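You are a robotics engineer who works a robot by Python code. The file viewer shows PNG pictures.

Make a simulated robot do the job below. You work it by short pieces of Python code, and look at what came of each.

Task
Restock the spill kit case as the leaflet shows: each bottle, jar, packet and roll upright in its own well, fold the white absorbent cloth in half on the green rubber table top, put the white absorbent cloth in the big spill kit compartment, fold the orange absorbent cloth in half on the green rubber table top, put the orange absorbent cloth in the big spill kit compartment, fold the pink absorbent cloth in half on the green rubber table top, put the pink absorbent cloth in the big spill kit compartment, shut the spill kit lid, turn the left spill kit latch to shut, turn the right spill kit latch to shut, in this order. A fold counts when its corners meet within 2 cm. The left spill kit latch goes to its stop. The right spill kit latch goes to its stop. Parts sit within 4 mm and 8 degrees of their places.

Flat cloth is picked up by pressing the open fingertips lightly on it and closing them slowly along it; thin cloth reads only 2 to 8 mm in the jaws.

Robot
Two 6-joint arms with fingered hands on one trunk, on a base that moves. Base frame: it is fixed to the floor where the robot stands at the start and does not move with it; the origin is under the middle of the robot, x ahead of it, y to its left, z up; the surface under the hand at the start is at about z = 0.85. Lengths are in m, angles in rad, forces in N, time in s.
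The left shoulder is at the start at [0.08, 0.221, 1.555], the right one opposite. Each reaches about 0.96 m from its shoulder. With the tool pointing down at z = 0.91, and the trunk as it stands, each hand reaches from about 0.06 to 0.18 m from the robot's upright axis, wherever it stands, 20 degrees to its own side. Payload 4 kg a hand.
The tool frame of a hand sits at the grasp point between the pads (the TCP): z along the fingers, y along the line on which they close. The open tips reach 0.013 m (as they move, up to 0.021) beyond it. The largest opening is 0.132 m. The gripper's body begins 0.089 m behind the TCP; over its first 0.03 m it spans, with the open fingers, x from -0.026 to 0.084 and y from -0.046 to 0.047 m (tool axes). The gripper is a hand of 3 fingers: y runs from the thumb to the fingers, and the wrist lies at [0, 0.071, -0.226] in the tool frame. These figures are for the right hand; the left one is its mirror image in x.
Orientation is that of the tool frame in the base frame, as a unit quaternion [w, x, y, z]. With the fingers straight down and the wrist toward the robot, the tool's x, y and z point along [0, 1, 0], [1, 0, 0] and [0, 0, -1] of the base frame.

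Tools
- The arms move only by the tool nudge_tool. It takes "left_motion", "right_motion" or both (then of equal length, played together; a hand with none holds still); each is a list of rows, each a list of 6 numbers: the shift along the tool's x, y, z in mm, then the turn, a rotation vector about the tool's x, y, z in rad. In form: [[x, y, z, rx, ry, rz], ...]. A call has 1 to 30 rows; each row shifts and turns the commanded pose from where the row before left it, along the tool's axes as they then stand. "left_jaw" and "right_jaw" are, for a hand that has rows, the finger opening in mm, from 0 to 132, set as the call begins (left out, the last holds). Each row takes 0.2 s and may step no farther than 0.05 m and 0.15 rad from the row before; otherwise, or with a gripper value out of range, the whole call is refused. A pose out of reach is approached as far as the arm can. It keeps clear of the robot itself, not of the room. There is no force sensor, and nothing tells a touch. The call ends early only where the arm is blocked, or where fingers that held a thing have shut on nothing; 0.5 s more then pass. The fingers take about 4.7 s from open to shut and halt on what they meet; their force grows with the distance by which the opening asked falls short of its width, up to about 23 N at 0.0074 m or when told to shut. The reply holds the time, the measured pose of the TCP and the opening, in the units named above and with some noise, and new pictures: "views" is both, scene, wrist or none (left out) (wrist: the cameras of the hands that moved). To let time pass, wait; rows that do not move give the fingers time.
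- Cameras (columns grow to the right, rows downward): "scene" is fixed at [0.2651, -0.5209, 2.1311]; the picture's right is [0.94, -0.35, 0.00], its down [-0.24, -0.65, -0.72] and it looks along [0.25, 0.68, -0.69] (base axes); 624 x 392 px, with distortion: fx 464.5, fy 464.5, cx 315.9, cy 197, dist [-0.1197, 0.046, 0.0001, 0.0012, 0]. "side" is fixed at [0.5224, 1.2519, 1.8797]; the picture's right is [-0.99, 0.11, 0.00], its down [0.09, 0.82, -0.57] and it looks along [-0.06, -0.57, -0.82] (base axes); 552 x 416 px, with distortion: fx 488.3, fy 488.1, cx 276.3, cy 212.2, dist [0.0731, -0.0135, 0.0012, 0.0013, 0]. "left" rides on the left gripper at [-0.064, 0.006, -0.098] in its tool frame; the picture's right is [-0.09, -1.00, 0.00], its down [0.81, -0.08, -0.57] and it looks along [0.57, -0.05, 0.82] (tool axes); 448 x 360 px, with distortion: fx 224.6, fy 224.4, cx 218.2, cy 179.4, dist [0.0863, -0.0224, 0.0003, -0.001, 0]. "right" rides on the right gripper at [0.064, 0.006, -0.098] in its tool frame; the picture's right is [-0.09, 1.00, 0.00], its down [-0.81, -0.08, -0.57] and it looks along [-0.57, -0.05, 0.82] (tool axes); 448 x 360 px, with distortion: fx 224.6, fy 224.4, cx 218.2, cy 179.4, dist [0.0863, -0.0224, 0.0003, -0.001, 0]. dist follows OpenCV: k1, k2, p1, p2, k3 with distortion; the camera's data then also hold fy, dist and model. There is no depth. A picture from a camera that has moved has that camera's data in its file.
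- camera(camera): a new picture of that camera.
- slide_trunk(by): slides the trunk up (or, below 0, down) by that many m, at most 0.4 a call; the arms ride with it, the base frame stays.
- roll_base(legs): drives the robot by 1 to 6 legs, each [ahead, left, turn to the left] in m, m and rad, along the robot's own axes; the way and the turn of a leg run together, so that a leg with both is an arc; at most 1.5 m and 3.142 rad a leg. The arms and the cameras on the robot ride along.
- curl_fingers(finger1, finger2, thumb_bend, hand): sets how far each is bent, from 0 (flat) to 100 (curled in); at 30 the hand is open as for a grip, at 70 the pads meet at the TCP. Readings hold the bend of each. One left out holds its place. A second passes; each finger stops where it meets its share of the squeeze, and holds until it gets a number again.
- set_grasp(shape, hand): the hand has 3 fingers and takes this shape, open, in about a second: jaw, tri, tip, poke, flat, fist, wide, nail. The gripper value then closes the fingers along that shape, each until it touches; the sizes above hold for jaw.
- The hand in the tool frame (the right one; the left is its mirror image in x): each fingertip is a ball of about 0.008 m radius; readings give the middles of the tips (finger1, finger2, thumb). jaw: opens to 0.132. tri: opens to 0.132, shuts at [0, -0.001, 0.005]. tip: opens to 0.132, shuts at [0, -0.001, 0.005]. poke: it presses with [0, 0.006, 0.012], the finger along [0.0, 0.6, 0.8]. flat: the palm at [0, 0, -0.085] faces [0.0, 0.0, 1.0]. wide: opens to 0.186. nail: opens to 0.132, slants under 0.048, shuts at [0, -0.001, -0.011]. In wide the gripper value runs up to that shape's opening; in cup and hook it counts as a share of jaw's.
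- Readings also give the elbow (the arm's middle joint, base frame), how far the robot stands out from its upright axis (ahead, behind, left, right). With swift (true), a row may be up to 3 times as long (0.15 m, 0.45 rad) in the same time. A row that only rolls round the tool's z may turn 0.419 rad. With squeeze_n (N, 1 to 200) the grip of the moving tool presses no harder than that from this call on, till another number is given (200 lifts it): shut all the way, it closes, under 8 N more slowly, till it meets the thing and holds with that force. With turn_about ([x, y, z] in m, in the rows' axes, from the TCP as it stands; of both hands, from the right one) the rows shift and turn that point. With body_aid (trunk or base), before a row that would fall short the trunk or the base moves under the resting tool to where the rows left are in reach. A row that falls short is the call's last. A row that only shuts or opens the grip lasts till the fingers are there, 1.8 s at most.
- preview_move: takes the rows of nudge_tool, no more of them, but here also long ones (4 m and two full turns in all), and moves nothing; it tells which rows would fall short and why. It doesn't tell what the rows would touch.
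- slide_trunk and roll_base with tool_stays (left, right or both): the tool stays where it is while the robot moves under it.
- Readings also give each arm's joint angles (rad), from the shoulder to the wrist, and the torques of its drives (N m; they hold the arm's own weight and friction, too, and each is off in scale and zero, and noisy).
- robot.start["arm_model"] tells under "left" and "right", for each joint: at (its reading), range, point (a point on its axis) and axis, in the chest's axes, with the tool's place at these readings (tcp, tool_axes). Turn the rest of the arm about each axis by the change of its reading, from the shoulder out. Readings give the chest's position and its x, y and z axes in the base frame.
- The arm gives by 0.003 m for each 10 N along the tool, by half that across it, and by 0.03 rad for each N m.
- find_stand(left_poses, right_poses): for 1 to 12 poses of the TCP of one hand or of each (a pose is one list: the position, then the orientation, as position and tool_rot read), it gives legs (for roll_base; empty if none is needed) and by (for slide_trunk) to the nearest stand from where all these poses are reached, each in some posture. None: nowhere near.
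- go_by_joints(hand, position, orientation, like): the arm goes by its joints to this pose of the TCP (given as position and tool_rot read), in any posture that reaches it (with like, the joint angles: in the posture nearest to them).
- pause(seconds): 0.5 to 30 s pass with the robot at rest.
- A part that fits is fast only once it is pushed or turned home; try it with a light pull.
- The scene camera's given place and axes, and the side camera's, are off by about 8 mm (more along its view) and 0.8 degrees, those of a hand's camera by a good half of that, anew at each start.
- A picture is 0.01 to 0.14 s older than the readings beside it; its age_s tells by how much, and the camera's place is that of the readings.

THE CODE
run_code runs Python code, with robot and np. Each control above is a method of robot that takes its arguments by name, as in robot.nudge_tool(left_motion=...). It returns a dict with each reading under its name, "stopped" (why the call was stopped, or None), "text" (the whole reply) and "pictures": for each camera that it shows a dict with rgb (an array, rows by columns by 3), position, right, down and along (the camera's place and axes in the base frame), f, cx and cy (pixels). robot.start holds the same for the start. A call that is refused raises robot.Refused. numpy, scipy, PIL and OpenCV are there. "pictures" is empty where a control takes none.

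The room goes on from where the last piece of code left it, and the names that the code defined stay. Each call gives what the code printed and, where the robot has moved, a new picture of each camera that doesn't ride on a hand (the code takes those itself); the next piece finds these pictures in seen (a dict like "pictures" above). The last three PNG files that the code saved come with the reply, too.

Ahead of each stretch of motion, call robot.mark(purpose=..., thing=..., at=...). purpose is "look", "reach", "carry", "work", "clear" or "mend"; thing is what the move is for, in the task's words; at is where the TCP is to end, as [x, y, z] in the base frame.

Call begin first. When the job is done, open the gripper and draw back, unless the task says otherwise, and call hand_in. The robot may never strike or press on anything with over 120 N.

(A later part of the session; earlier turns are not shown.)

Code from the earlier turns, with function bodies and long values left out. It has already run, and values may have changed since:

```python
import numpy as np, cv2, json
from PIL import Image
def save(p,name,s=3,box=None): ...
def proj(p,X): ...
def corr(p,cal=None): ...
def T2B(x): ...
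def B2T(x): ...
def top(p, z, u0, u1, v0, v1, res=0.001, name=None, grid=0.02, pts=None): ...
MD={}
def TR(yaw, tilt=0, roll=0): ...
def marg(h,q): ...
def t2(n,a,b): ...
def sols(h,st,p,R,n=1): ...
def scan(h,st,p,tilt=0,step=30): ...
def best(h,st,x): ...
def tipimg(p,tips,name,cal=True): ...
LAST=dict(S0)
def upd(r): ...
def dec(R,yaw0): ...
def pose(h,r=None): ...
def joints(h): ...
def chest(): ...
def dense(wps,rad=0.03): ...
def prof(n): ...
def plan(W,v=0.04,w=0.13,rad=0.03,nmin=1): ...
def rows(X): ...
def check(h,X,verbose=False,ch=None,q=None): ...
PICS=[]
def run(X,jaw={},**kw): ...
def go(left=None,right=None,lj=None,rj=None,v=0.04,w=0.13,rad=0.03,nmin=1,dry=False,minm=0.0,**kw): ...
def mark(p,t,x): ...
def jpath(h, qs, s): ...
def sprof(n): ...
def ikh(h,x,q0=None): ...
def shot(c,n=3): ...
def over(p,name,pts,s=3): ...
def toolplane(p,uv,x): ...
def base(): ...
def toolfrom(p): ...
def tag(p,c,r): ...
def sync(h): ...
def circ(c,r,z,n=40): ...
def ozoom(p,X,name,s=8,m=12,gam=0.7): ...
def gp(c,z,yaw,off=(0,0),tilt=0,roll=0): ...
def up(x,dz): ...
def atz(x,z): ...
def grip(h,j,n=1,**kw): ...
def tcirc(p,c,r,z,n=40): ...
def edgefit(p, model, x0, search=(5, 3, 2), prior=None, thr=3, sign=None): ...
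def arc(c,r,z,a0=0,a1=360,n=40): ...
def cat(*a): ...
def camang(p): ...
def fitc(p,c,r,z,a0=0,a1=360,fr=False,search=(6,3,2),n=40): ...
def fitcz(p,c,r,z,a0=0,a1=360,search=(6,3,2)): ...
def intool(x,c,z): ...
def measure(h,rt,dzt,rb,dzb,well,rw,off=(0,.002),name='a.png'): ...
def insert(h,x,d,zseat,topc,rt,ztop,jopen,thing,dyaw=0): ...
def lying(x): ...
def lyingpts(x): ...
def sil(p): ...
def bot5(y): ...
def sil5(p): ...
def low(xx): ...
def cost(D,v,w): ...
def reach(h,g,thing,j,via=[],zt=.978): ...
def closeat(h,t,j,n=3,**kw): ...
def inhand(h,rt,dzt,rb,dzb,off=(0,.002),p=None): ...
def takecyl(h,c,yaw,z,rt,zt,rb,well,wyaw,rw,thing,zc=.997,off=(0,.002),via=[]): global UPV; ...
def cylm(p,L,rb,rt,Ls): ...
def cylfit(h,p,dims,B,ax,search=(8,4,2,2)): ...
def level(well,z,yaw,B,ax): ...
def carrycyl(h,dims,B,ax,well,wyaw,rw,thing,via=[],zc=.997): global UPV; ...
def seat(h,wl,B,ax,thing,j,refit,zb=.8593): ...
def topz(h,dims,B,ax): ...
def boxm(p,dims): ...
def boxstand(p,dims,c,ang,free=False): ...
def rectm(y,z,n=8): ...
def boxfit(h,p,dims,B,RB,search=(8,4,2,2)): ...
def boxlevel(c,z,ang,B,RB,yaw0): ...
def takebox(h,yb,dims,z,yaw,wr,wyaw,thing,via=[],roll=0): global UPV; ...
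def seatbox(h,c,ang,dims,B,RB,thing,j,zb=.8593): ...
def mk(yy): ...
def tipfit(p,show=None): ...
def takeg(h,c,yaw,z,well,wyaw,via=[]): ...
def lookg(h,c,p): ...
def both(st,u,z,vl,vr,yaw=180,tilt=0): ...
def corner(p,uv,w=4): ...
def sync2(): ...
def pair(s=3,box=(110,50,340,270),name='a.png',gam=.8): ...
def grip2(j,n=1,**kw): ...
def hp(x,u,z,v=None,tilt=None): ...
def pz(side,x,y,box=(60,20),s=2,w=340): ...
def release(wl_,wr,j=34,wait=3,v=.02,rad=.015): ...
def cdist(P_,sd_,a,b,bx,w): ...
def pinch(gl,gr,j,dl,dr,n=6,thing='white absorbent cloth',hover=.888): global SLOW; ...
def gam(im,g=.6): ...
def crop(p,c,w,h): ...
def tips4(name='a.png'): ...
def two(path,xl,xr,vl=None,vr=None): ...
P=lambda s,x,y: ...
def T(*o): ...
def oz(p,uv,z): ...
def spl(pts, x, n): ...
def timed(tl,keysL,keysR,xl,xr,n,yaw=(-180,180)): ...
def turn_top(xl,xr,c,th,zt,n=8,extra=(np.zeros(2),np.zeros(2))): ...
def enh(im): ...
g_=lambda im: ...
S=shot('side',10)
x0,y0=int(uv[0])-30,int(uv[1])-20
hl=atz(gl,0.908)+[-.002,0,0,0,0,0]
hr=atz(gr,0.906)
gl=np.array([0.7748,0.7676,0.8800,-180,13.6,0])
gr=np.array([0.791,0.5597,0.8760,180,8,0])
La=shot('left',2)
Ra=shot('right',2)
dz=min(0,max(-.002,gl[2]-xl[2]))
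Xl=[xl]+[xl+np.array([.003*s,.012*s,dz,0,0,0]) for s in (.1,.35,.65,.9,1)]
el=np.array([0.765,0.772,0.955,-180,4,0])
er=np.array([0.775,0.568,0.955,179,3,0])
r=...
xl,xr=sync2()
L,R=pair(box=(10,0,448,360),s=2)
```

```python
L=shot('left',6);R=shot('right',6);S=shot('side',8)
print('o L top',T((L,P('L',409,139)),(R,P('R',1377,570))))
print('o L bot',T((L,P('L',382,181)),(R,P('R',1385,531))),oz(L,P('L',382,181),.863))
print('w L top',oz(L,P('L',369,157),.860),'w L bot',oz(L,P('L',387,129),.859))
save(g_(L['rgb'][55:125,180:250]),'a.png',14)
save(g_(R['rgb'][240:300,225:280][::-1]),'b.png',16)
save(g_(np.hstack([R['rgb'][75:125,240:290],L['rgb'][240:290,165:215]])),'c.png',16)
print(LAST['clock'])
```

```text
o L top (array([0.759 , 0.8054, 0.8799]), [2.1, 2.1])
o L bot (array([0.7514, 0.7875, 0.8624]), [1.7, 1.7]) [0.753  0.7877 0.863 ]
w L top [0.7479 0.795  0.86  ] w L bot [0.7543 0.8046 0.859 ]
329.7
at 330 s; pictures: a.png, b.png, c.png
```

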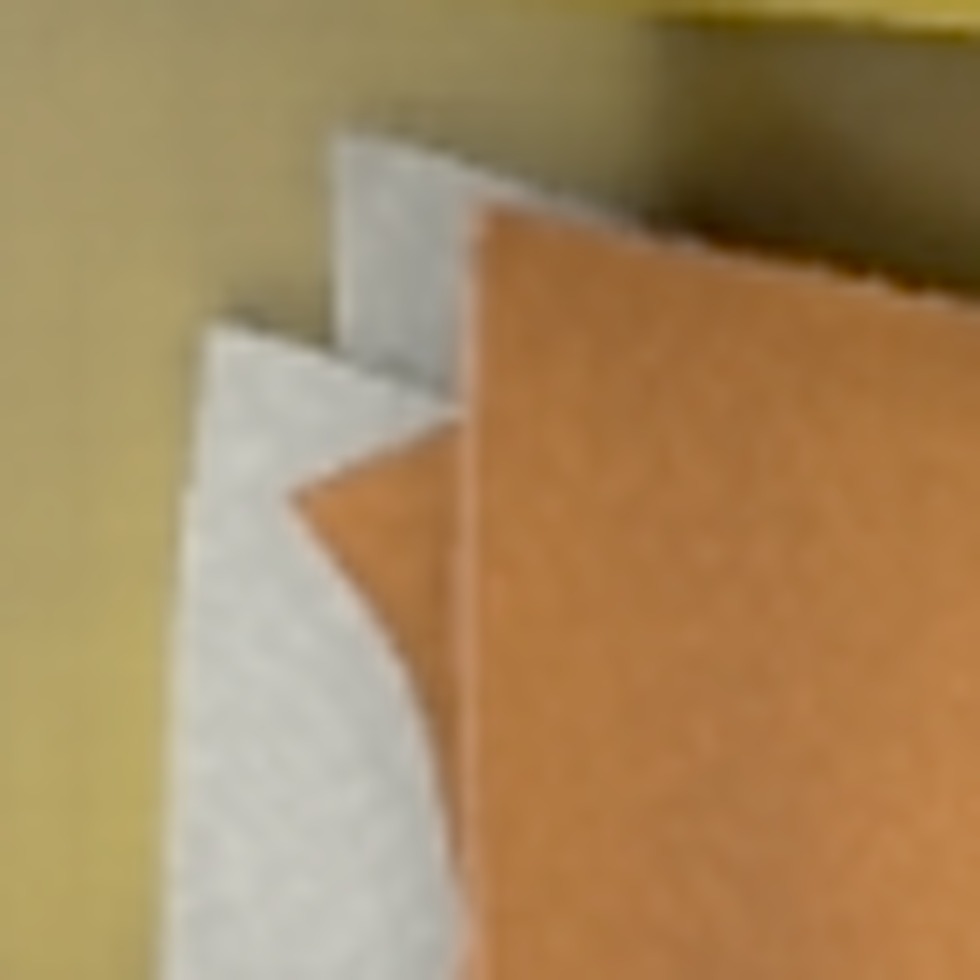

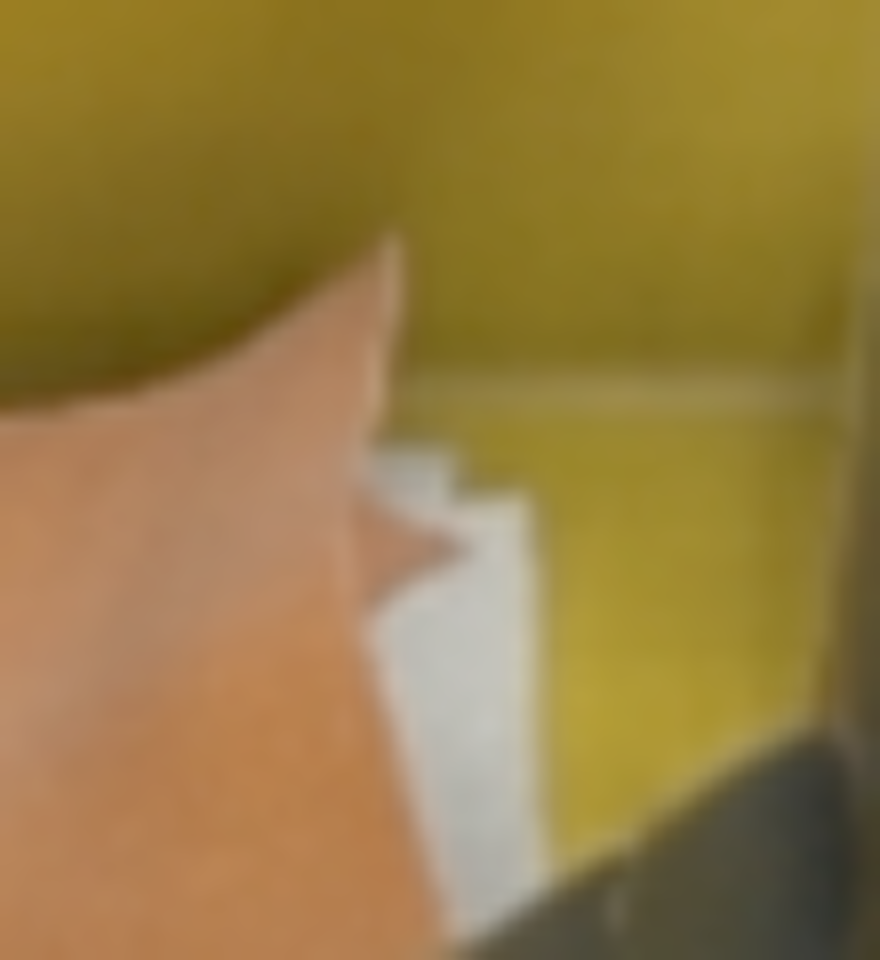

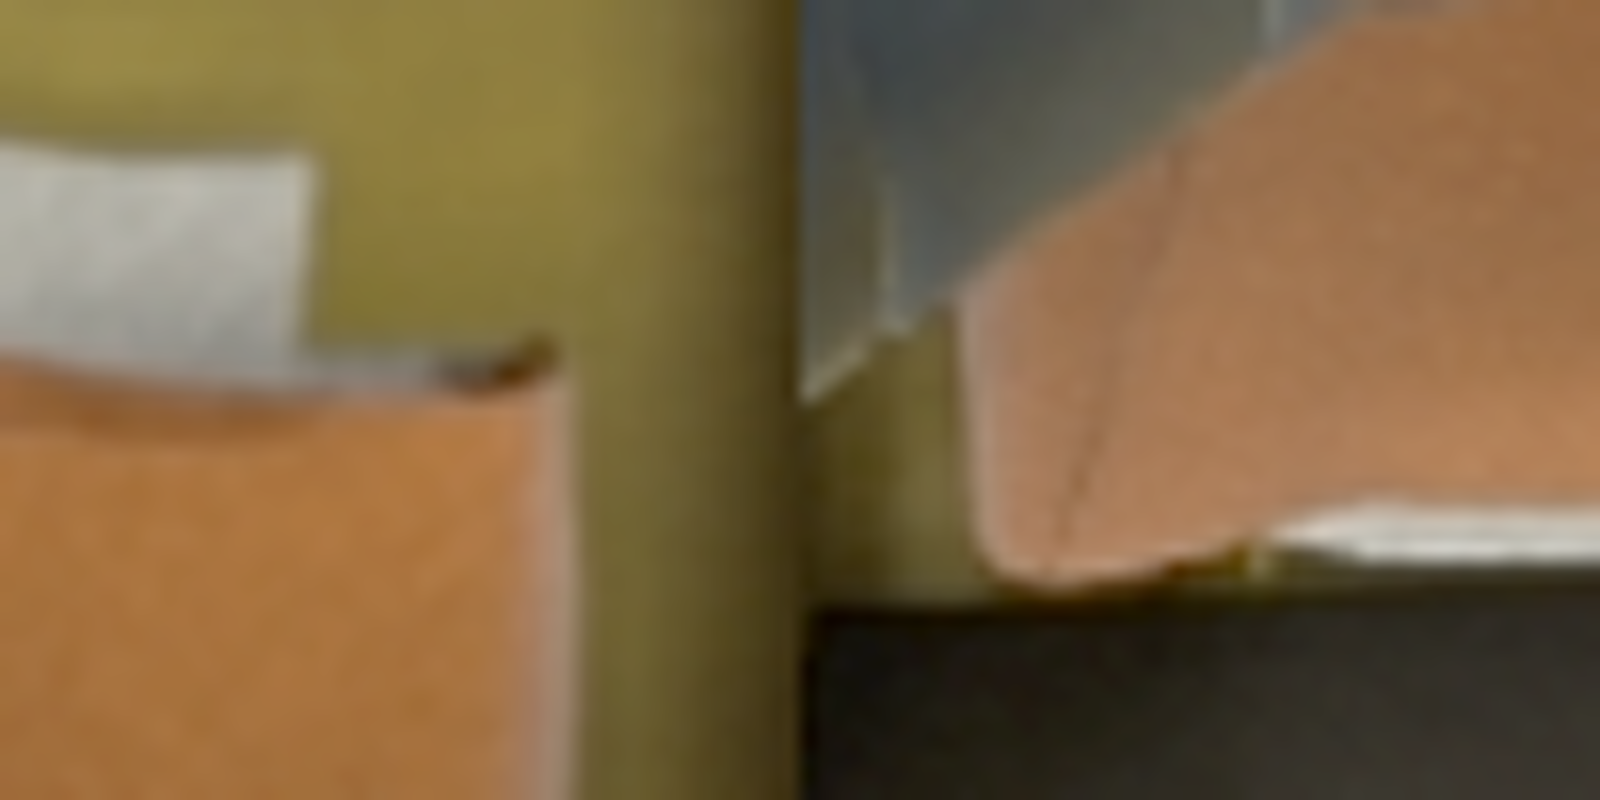

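```python
Rs=[p for p in PICS if p['cam']=='right']
for i,p in enumerate(Rs[-22:]):print(i-22,np.round(B2T(p['position']),3))
def cr(p,X_,w=26,s=14,gm=.7):
    uv=proj(corr(p),T2B(np.array([X_])))[0];x0,y0=int(round(uv[0]))-w,int(round(uv[1]))-w
    im=np.zeros((2*w,2*w,3),np.uint8);H,W_=p['rgb'].shape[:2]
    xa,ya,xb,yb=max(x0,0),max(y0,0),min(x0+2*w,W_),min(y0+2*w,H)
    im[ya-y0:yb-y0,xa-x0:xb-x0]=p['rgb'][ya:yb,xa:xb]
    return cv2.resize((255*(im/255.)**gm).astype(np.uint8),None,fx=s,fy=s,interpolation=cv2.INTER_CUBIC),(x0,y0)
Rf=[p for p in Rs if abs(B2T(p['position'])[0]-0.595)<0.01 and B2T(p['position'])[1]>0.45][-1]
S2=shot('scene',10)
c=[0.733,0.558,0.868]
ims=[cr(p,c) for p in (R,Rf,L,S2)];print([a[1] for a in ims])
Image.fromarray(np.vstack([np.hstack([ims[0][0],ims[1][0]]),np.hstack([ims[2][0],ims[3][0]])])).save('a.png')
```

```text
-22 [0.488 0.22  0.964]
-21 [0.532 0.217 1.003]
-20 [0.532 0.217 1.003]
-19 [0.532 0.218 0.965]
-18 [0.533 0.219 0.965]
-17 [0.52  0.219 1.182]
-16 [0.52  0.219 1.182]
-15 [0.715 0.51  1.111]
-14 [0.797 0.509 0.98 ]
-13 [0.797 0.509 0.98 ]
-12 [0.784 0.507 1.053]
-11 [0.784 0.507 1.053]
-10 [0.783 0.507 1.053]
-9 [0.784 0.507 1.053]
-8 [0.592 0.512 1.084]
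-7 [0.592 0.512 1.084]
-6 [0.592 0.512 1.085]
-5 [0.771 0.494 1.003]
-4 [0.772 0.495 0.975]
-3 [0.772 0.495 0.974]
-2 [0.761 0.505 1.052]
-1 [0.761 0.505 1.052]
[(243, 72), (41, 73), (151, 246), (256, 178)]
at 330 s; pictures: a.png
```

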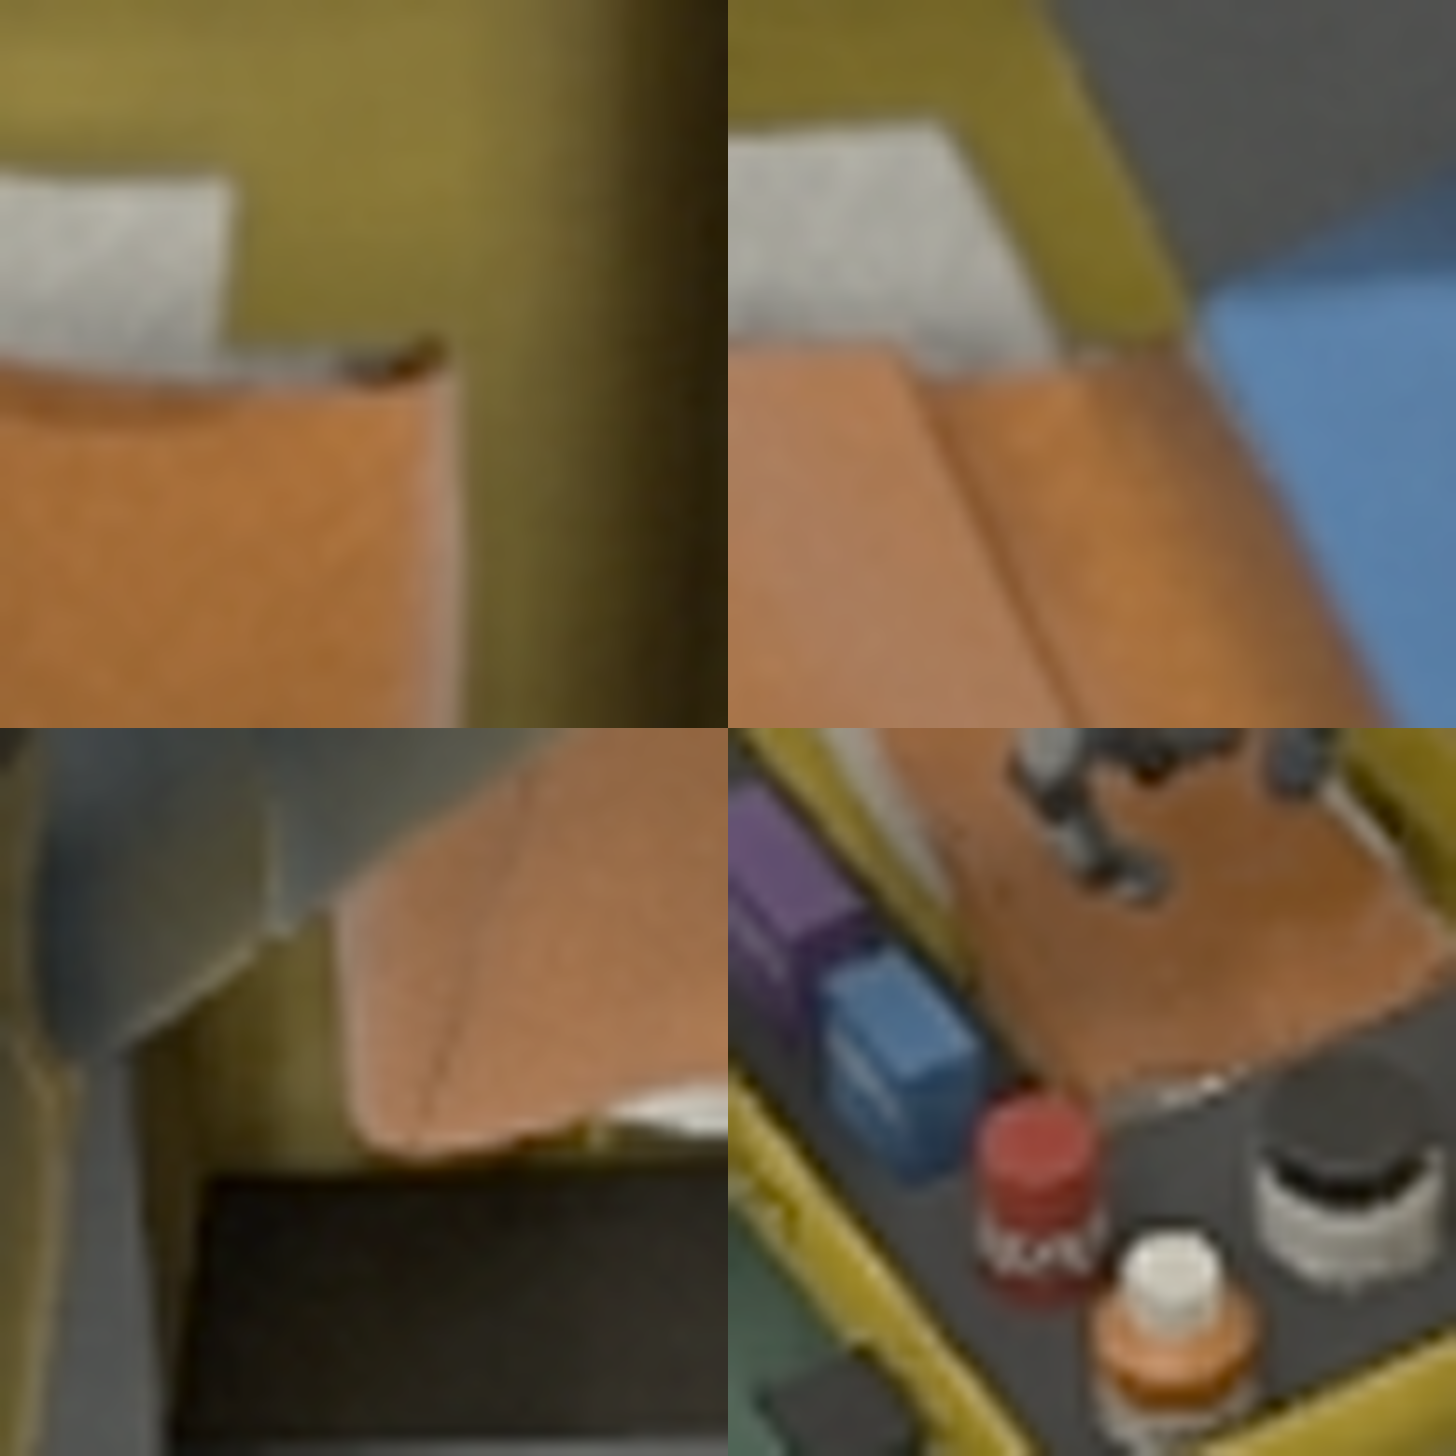

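```python
gl=np.array([0.7787,0.7747,0.8812,-180,18,0]);gr=np.array([0.7796,0.5572,0.8735,160,-2.5,0])
mark('mend','orange absorbent cloth',gr)
r=upd(robot.curl_fingers(finger1=82,finger2=60,thumb_bend=60,hand='right'));print(r['right_fingertips'])
xl,xr=sync2();SLOW=None
hl=atz(gl,0.910)+[-.004,0,0,0,0,0];hr=atz(gr,0.906)
r=go(left=[hl],right=[hr],v=.014,w=.1)
xl,xr=sync2();print(xl,xr)
for h,x in(('left',xl),('right',xr)):print(np.round(x[:3]+np.array(r[h+'_fingertips'])@TR(*x[3:]).T,4))
L,R=pair(box=(10,0,448,360),s=2)
top(L,0.863,0.72,0.80,0.72,0.82,0.00012,'b.png',grid=.01);top(R,0.863,0.71,0.87,0.52,0.62,0.00016,'c.png',grid=.01);
```

```text
[[0.012, -0.0102, -0.0107], [-0.0123, 0.0239, 0.0054], [0.0007, -0.0257, 0.0037]]
left n 5 at [   0.7738    0.7751    0.9101 -180.1981   17.6827   -0.0433] err mm [-0.9  0.4  0.1] open 0.0362 t 332.4
right n 5 at [  0.781    0.5569   0.9061 160.0165  -2.4259   0.1565] err mm [ 1.4 -0.3  0.1] open 0.0096 t 332.4
[   0.774     0.7755    0.9099 -180.1939   17.6804   -0.1781] [  0.7798   0.5575   0.9065 160.1061  -2.5173   0.0588]
[[0.7529 0.788  0.897 ]
 [0.7811 0.7643 0.9237]
 [0.7999 0.7757 0.9128]]
[[0.7865 0.5427 0.9183]
 [0.7613 0.5773 0.9021]
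 [0.8035 0.5482 0.9016]]
at 332 s; pictures: scene, side, a.png, b.png, c.png
```

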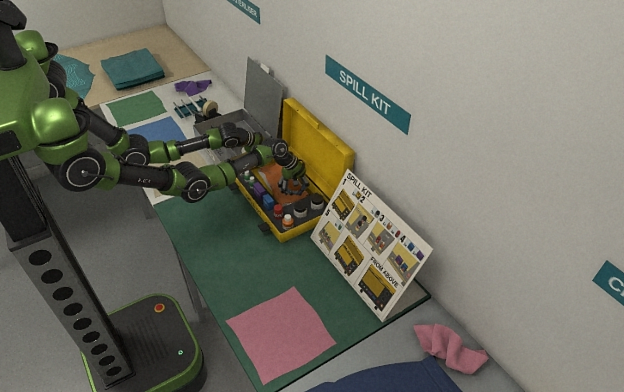

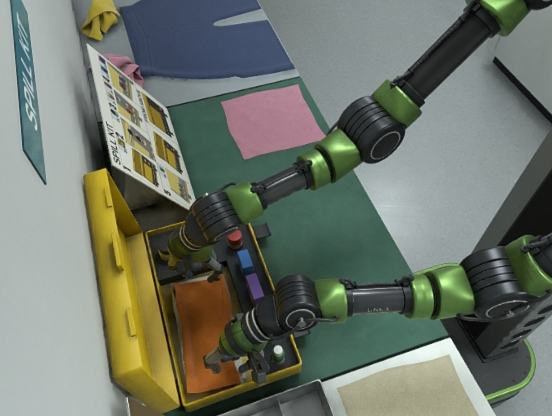

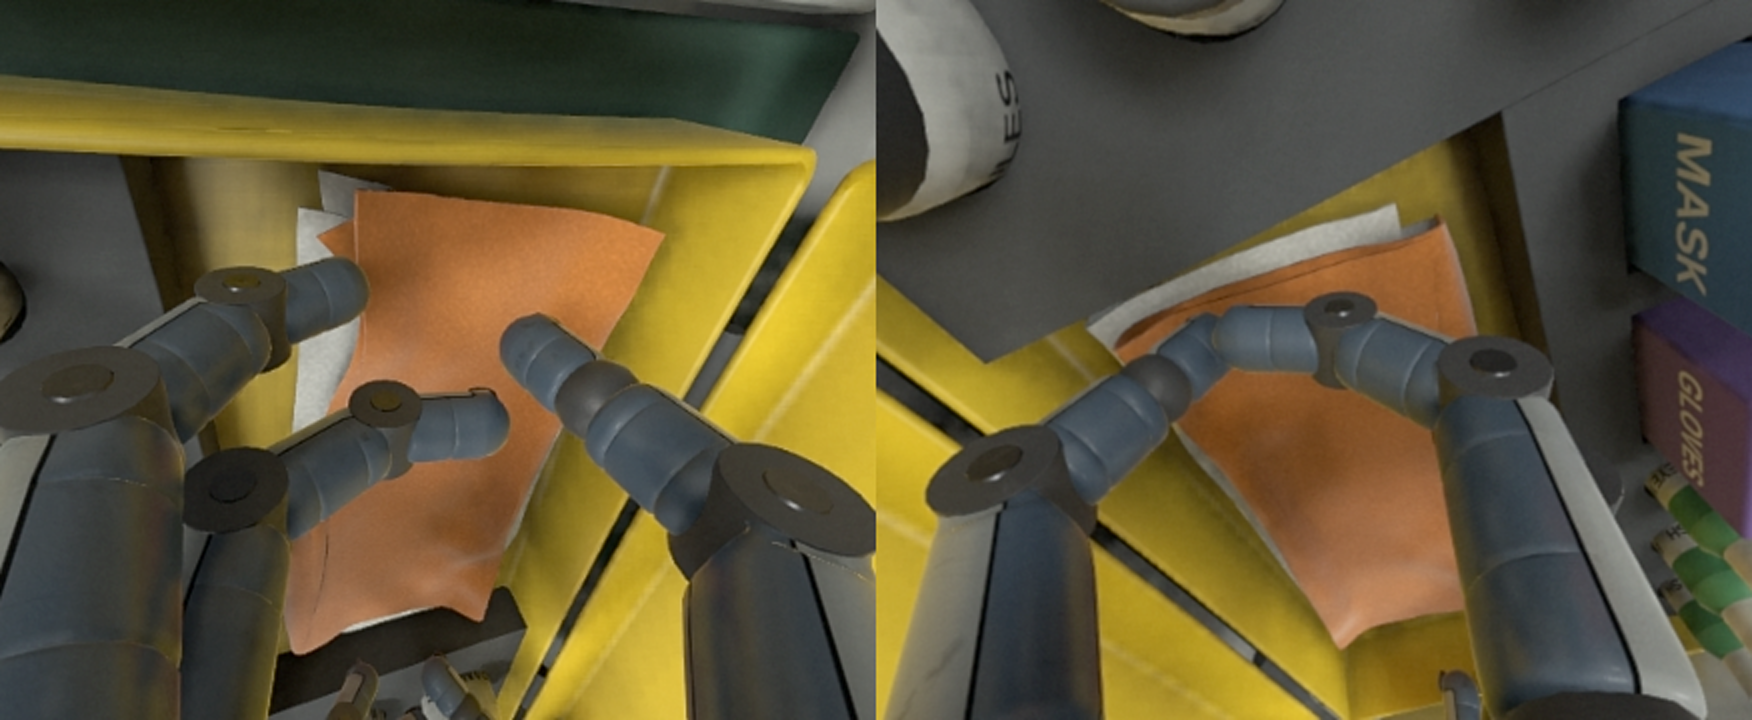

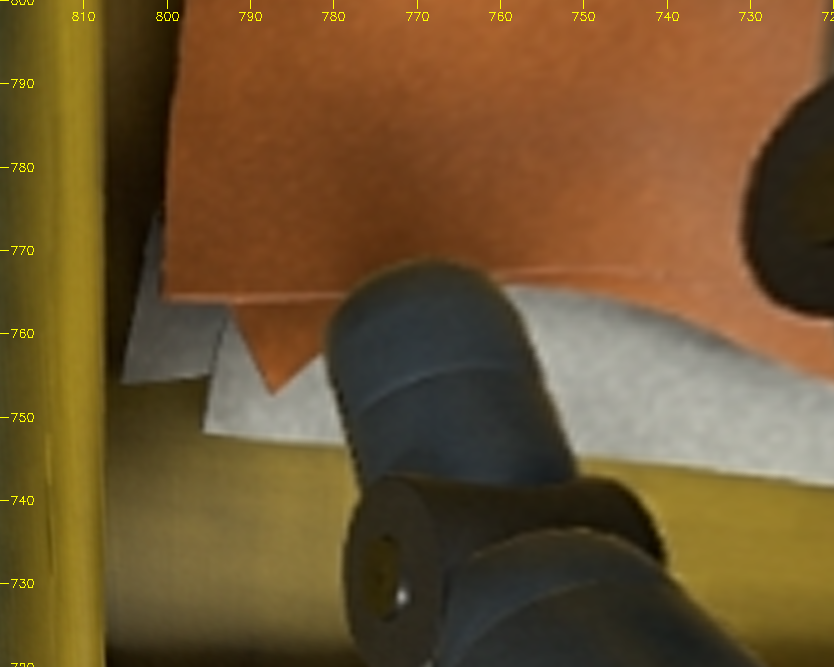

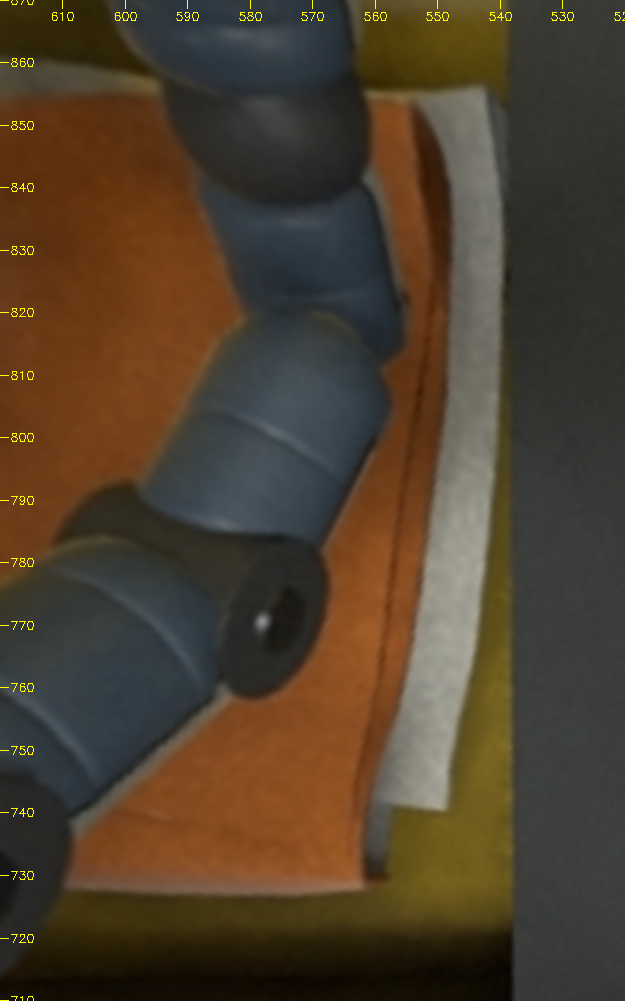

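```python
gl=np.array([0.7782,0.7733,0.8812,-180,17.7,0]);gr=np.array([0.7795,0.5555,0.8731,160,-5.2,0])
SLOW=[0.897,0.88,0.005]
r=go(left=[hp(gl,0.772,0.897),hp(gl,0.772,0.8855),hp(gl,0.778,0.884),gl],right=[atz(gr,0.893),gr],v=.012,rad=.002)
xl,xr=sync2();print(xl,xr)
for h,x in(('left',xl),('right',xr)):print(np.round(x[:3]+np.array(r[h+'_fingertips'])@TR(*x[3:]).T,4))
La,Ra=pair(box=(10,0,448,360),s=2,name='b.png')
dzl=min(0,max(-.002,gl[2]-xl[2]));dzr=min(0,max(-.003,gr[2]-xr[2]))
ss=(.08,.28,.52,.76,.93,1)
Xl=[xl]+[xl+np.array([.003*s,.013*s,dzl,0,0,0]) for s in ss]
Xr=[xr]+[xr+np.array([.014*s,0,dzr,0,0,0]) for s in ss]
r=run({'left':np.array(Xl),'right':np.array(Xr)})
xl,xr=sync2();print(xl,xr)
for h,x in(('left',xl),('right',xr)):print(np.round(x[:3]+np.array(r[h+'_fingertips'])@TR(*x[3:]).T,4))
L,R=pair(box=(10,0,448,360),s=2)
top(R,0.863,0.71,0.87,0.52,0.62,0.00016,'c.png',grid=.01);
```

```text
left n 7 at [   0.7777    0.7719    0.8817 -179.7534   17.9181    0.1349] err mm [-0.5 -1.4  0.5] open 0.0358 t 334.2
right n 7 at [  0.7842   0.5545   0.8765 159.9308  -4.7877   0.0689] err mm [ 4.7 -1.   3.4] open 0.0077 t 334.2
[   0.778     0.7725    0.8817 -179.7663   17.8995   -0.0384] [  0.783    0.5551   0.8766 160.0599  -4.8654  -0.0699]
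[[0.757  0.7848 0.8687]
 [0.7852 0.7613 0.8955]
 [0.804  0.7728 0.8847]]
[[0.7901 0.5401 0.888 ]
 [0.7644 0.5749 0.8733]
 [0.8041 0.5477 0.8707]]
left n 6 at [   0.7794    0.7789    0.8813 -179.7534   17.9181    0.1349] err mm [-1.7 -6.5  0.1] open 0.0355 t 335.8
right n 6 at [  0.7895   0.555    0.8749 160.0176  -4.6231   0.0548] err mm [-7.5 -0.   1.3] open 0.0054 t 335.8
[   0.7796    0.7795    0.8813 -179.716    17.9058    0.0103] [  0.7883   0.5557   0.8752 160.0883  -4.7028  -0.1229]
[[0.7594 0.7911 0.8698]
 [0.7867 0.7683 0.8952]
 [0.8055 0.7798 0.8844]]
[[0.7954 0.5407 0.8865]
 [0.7697 0.5755 0.8718]
 [0.807  0.5491 0.8718]]
at 336 s; pictures: scene, side, b.png, a.png, c.png
```

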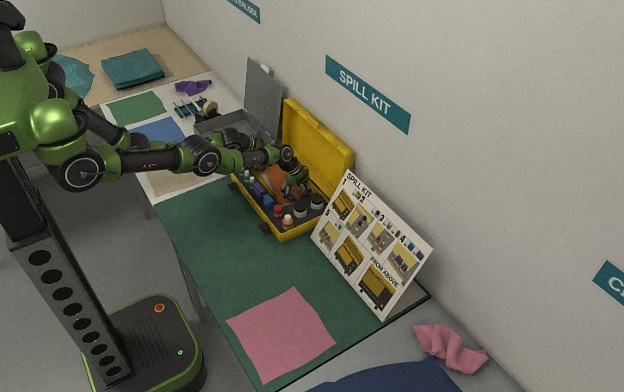

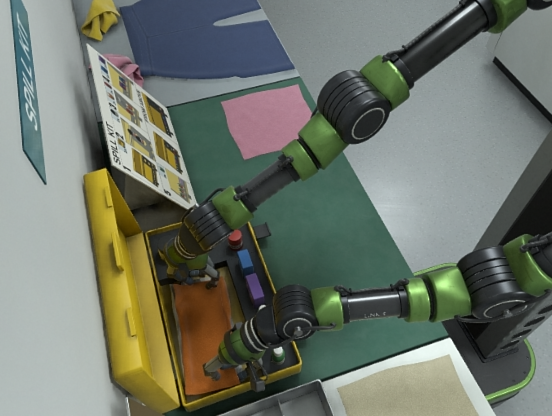

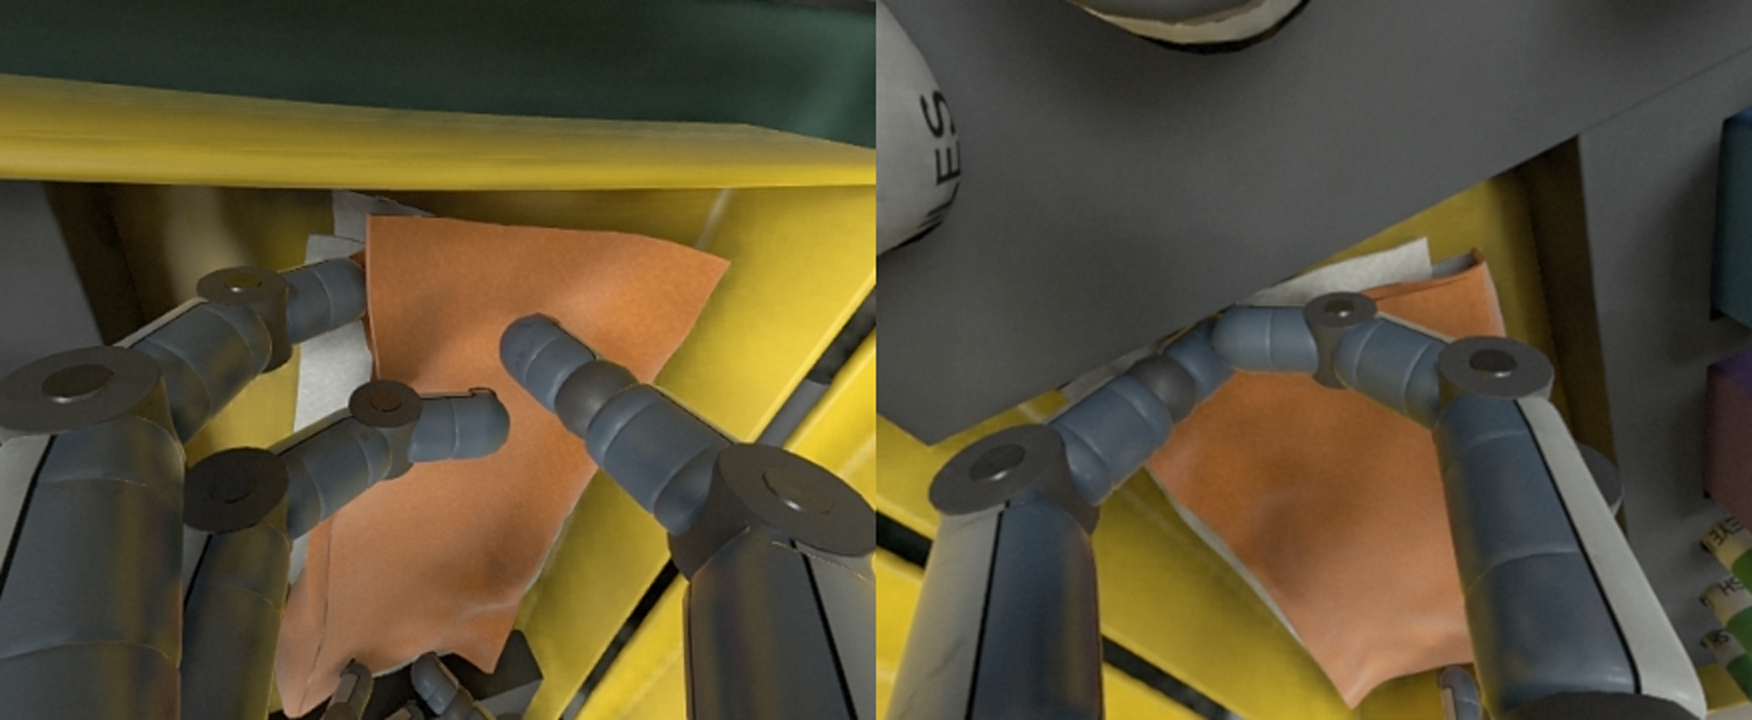

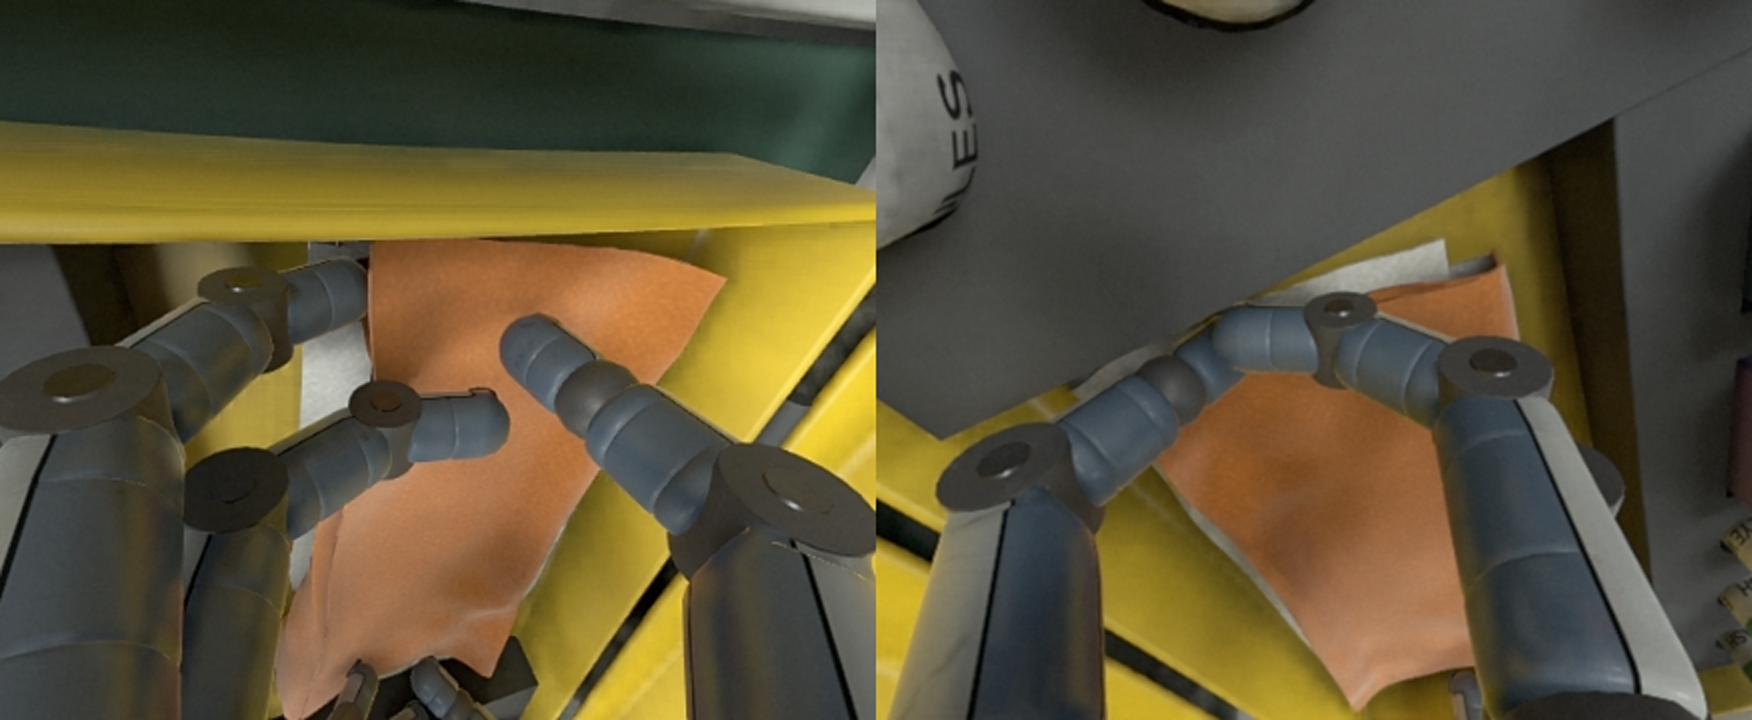

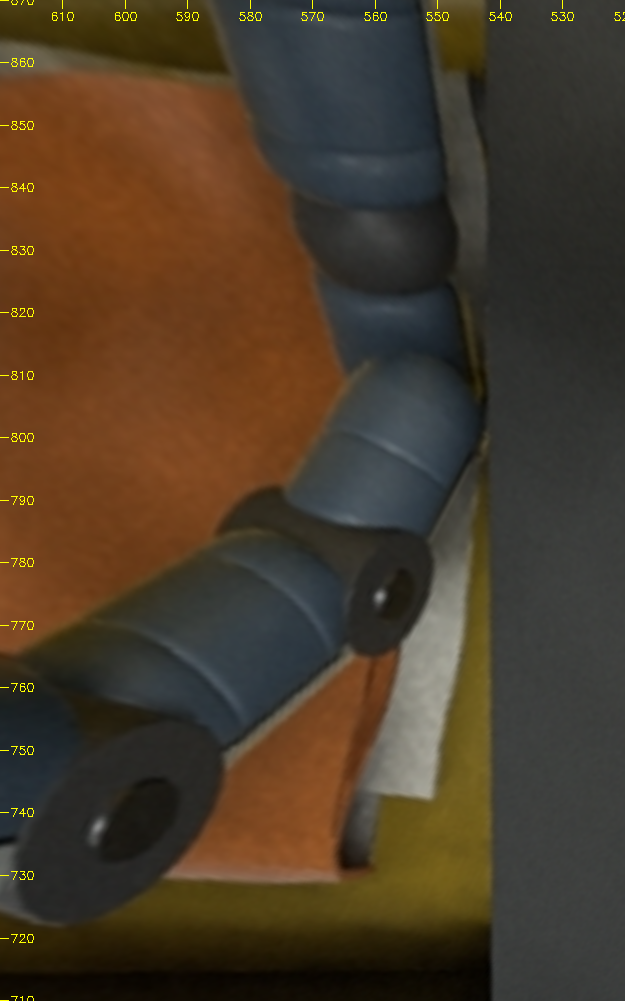

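```python
print(r['text'][:1800]);print(joints('right'),MD['right']['rng'],chest()[0])
```

```text
clock: 335.8
left_position: [0.5907, 0.9302, 0.8813]
left_tool_rot: [-0.121, 0.772, -0.616, 0.098]
left_opening: 0.0355
left_shape: fingers
left_bend: [61.0, 82.0, 61.0]
left_fingertips: [[-0.0117, 0.0227, 0.0048], [0.0112, -0.011, -0.011], [-0.0002, -0.0256, 0.0051]]
left_joint angles: [-0.223, 0.48, 0.0, 1.075, -0.351, -0.583, -2.723]
left_joint torques: [0.07, 20.32, -0.56, 7.61, -0.59, 0.74, 0.06]
left_elbow: [0.114, 0.9, 1.119]
right_position: [0.6494, 0.7139, 0.8749]
right_tool_rot: [-0.027, -0.66, 0.751, 0.03]
right_opening: 0.0054
right_shape: fingers
right_bend: [82.0, 60.0, 62.0]
right_fingertips: [[0.0116, -0.0108, -0.0123], [-0.0123, 0.0239, 0.0054], [-0.0002, -0.02, 0.0017]]
right_joint angles: [-0.18, 1.011, 0.0, 0.188, -0.471, -0.705, -2.327]
right_joint torques: [-0.81, 14.23, 0.09, 4.18, 0.47, 0.15, 0.16]
right_elbow: [0.315, 0.601, 1.267]
right hand out of reach, approached as far as the arm can: row 3 (row 3: the arm is stretched; short by 0.004 m and 0.0 rad)
left joints allow a turn about the tool's z of: [0.0, -1.571]
right joints allow a turn about the tool's z of: [0.0, -0.175]
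trunk travel left (down, up): [-0.687, 0.153]
robot x, y, heading: [-0.1199, 0.667, 0.224]
stands out: [0.83, 0.29, 0.31, 0.3]
chest position: [-0.12, 0.668, 1.4336]
chest axes: [[0.9755, 0.2198, -0.0017], [-0.2198, 0.9755, 0.0], [0.0016, 0.0004, 1.0]]
[-0.18   1.011  0.188 -0.471 -0.705 -2.327] [[-1.8675  1.8675]
 [-1.1519  2.1642]
 [ 0.0349  2.5656]
 [-2.8623  2.8623]
 [-2.0071  2.0071]
 [-3.002   3.002 ]] [0.0286 0.6781 1.4336]
at 336 s; pictures: none, as the robot has not moved
```

```python
xl,xr=sync2()
th=xr[:3]+np.array(LAST['right_fingertips'][2])@TR(*xr[3:]).T
ss=(.12,.42,.75,.95,1)
Xl=[xl]+[xl+np.array([.002*s,.0075*s,-.0003,0,0,0]) for s in ss]
Xr=[xr]
for s in ss:
    y=xr.copy();t=np.radians(8*s);Rm=np.array([[np.cos(t),-np.sin(t)],[np.sin(t),np.cos(t)]])
    y[:2]=th[:2]+Rm@(xr[:2]-th[:2])+[-.001*s,0];y[3]+=8*s;y[2]-=.0018;Xr.append(y)
X={'left':np.array(Xl),'right':np.array(Xr)};print(check('right',X['right']))
r=run(X);print([l for l in r['text'].split('\n') if 'reach' in l])
xl,xr=sync2()
for h,x in(('left',xl),('right',xr)):print(np.round(x[:3]+np.array(r[h+'_fingertips'])@TR(*x[3:]).T,4))
r=upd(robot.curl_fingers(thumb_bend=54,hand='right'))
xl,xr=sync2();print(xr,r['right_bend']);print(np.round(xr[:3]+np.array(r['right_fingertips'])@TR(*xr[3:]).T,4))
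L,R=pair(box=(10,0,448,360),s=2)
top(R,0.863,0.71,0.87,0.52,0.62,0.00016,'c.png',grid=.01);
```

```text
((0.058, 5, 2), 0.0024, 0.07, array([-0.169 ,  1.0499,  0.0929, -0.3899, -0.5973, -2.5   ]))
left n 5 at [   0.7817    0.7868    0.8809 -179.7534   17.9181    0.1349] err mm [ 0.1 -0.1 -0.1] open 0.0349 t 337.2
right n 5 at [  0.7873   0.5527   0.8751 168.1339  -4.2955  -0.1086] err mm [ 0.7 -0.3  1.7] open 0.0061 t 337.2
[]
[[0.7618 0.7988 0.8693]
 [0.7891 0.776  0.8947]
 [0.8079 0.7875 0.8838]]
[[0.795  0.5394 0.8867]
 [0.7647 0.5702 0.8719]
 [0.8066 0.5486 0.871 ]]
[  0.7845   0.5541   0.8755 168.319   -4.3872  -0.293 ] [82.0, 61.0, 58.0]
[[0.7936 0.5403 0.8868]
 [0.7632 0.5711 0.872 ]
 [0.8096 0.5485 0.8715]]
at 338 s; pictures: scene, side, a.png, c.png
```

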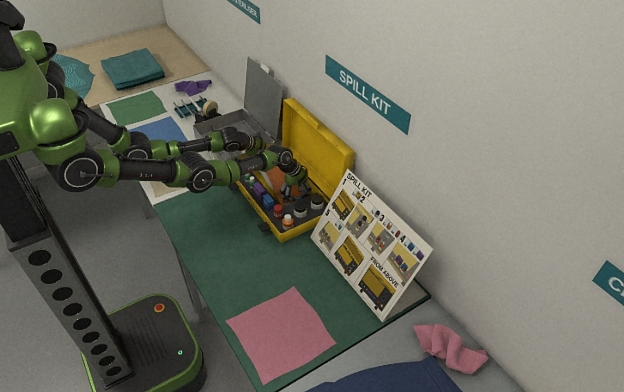

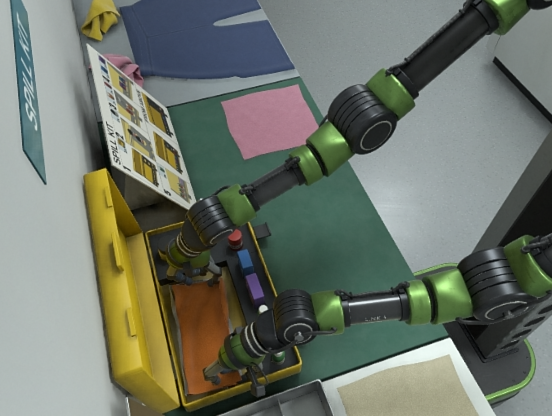

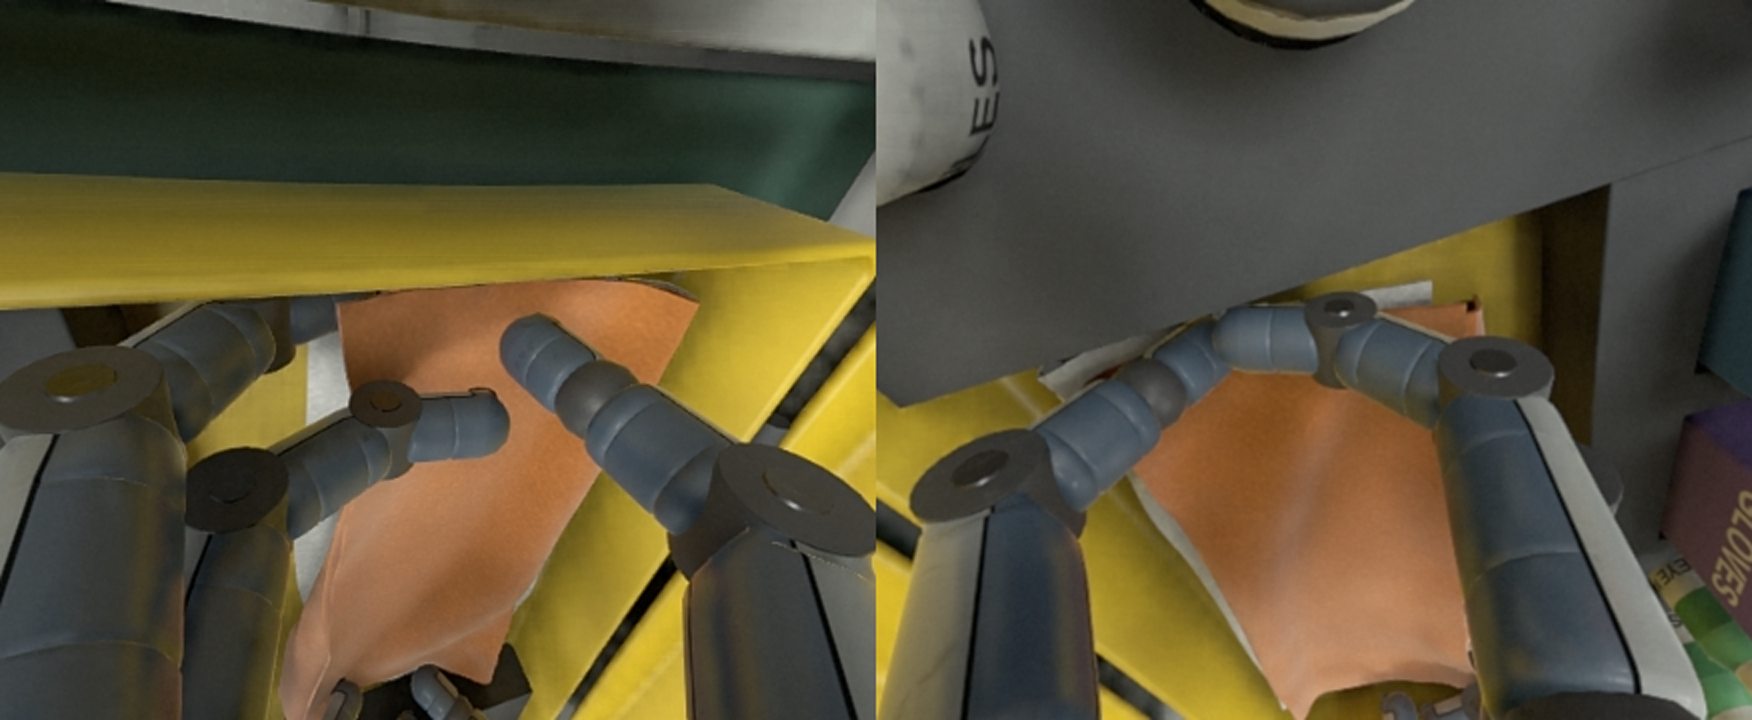

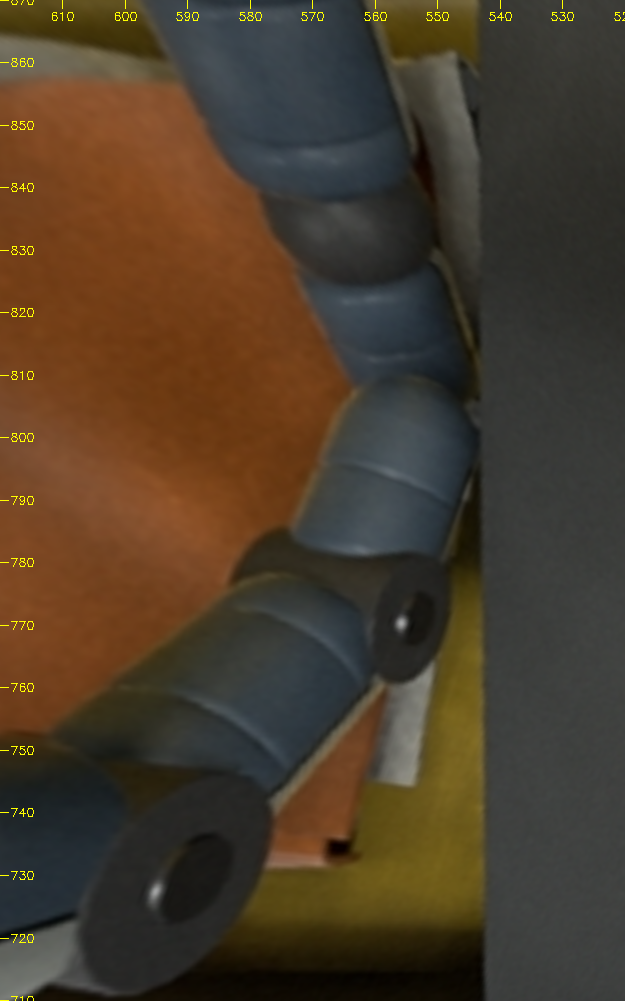

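```python
SLOW=[0.90,0.882,0.005]
el=np.array([0.760,0.772,0.955,-180,5,0]);er=np.array([0.765,0.568,0.955,177,3,0])
mark('clear','orange absorbent cloth',el)
r=go(left=[xl+[-.001,0,.003,0,0,0],xl+[-.007,-.001,.006,0,-2,0],xl+[-.010,-.004,.03,0,-6,0],el],right=[xr+[-.002,.001,.03,0,1,0],er],v=.025,rad=.004)
xl,xr=sync2()
L,R=pair(box=(10,0,448,360),s=2)
top(L,0.863,0.72,0.80,0.72,0.82,0.00012,'b.png',grid=.01);top(R,0.866,0.72,0.80,0.52,0.62,0.00012,'c.png',grid=.01);
```

```text
left n 7 at [   0.7601    0.7716    0.9539 -180.0062    5.046     0.0678] err mm [ 0.1 -0.4 -1.1] open 0.0362 t 340.7
right n 7 at [  0.7633   0.5658   0.9485 176.5747   2.0135   0.2429] err mm [-1.7 -2.2 -6.5] open 0.0166 t 340.7
at 341 s; pictures: scene, side, a.png, b.png, c.png
```

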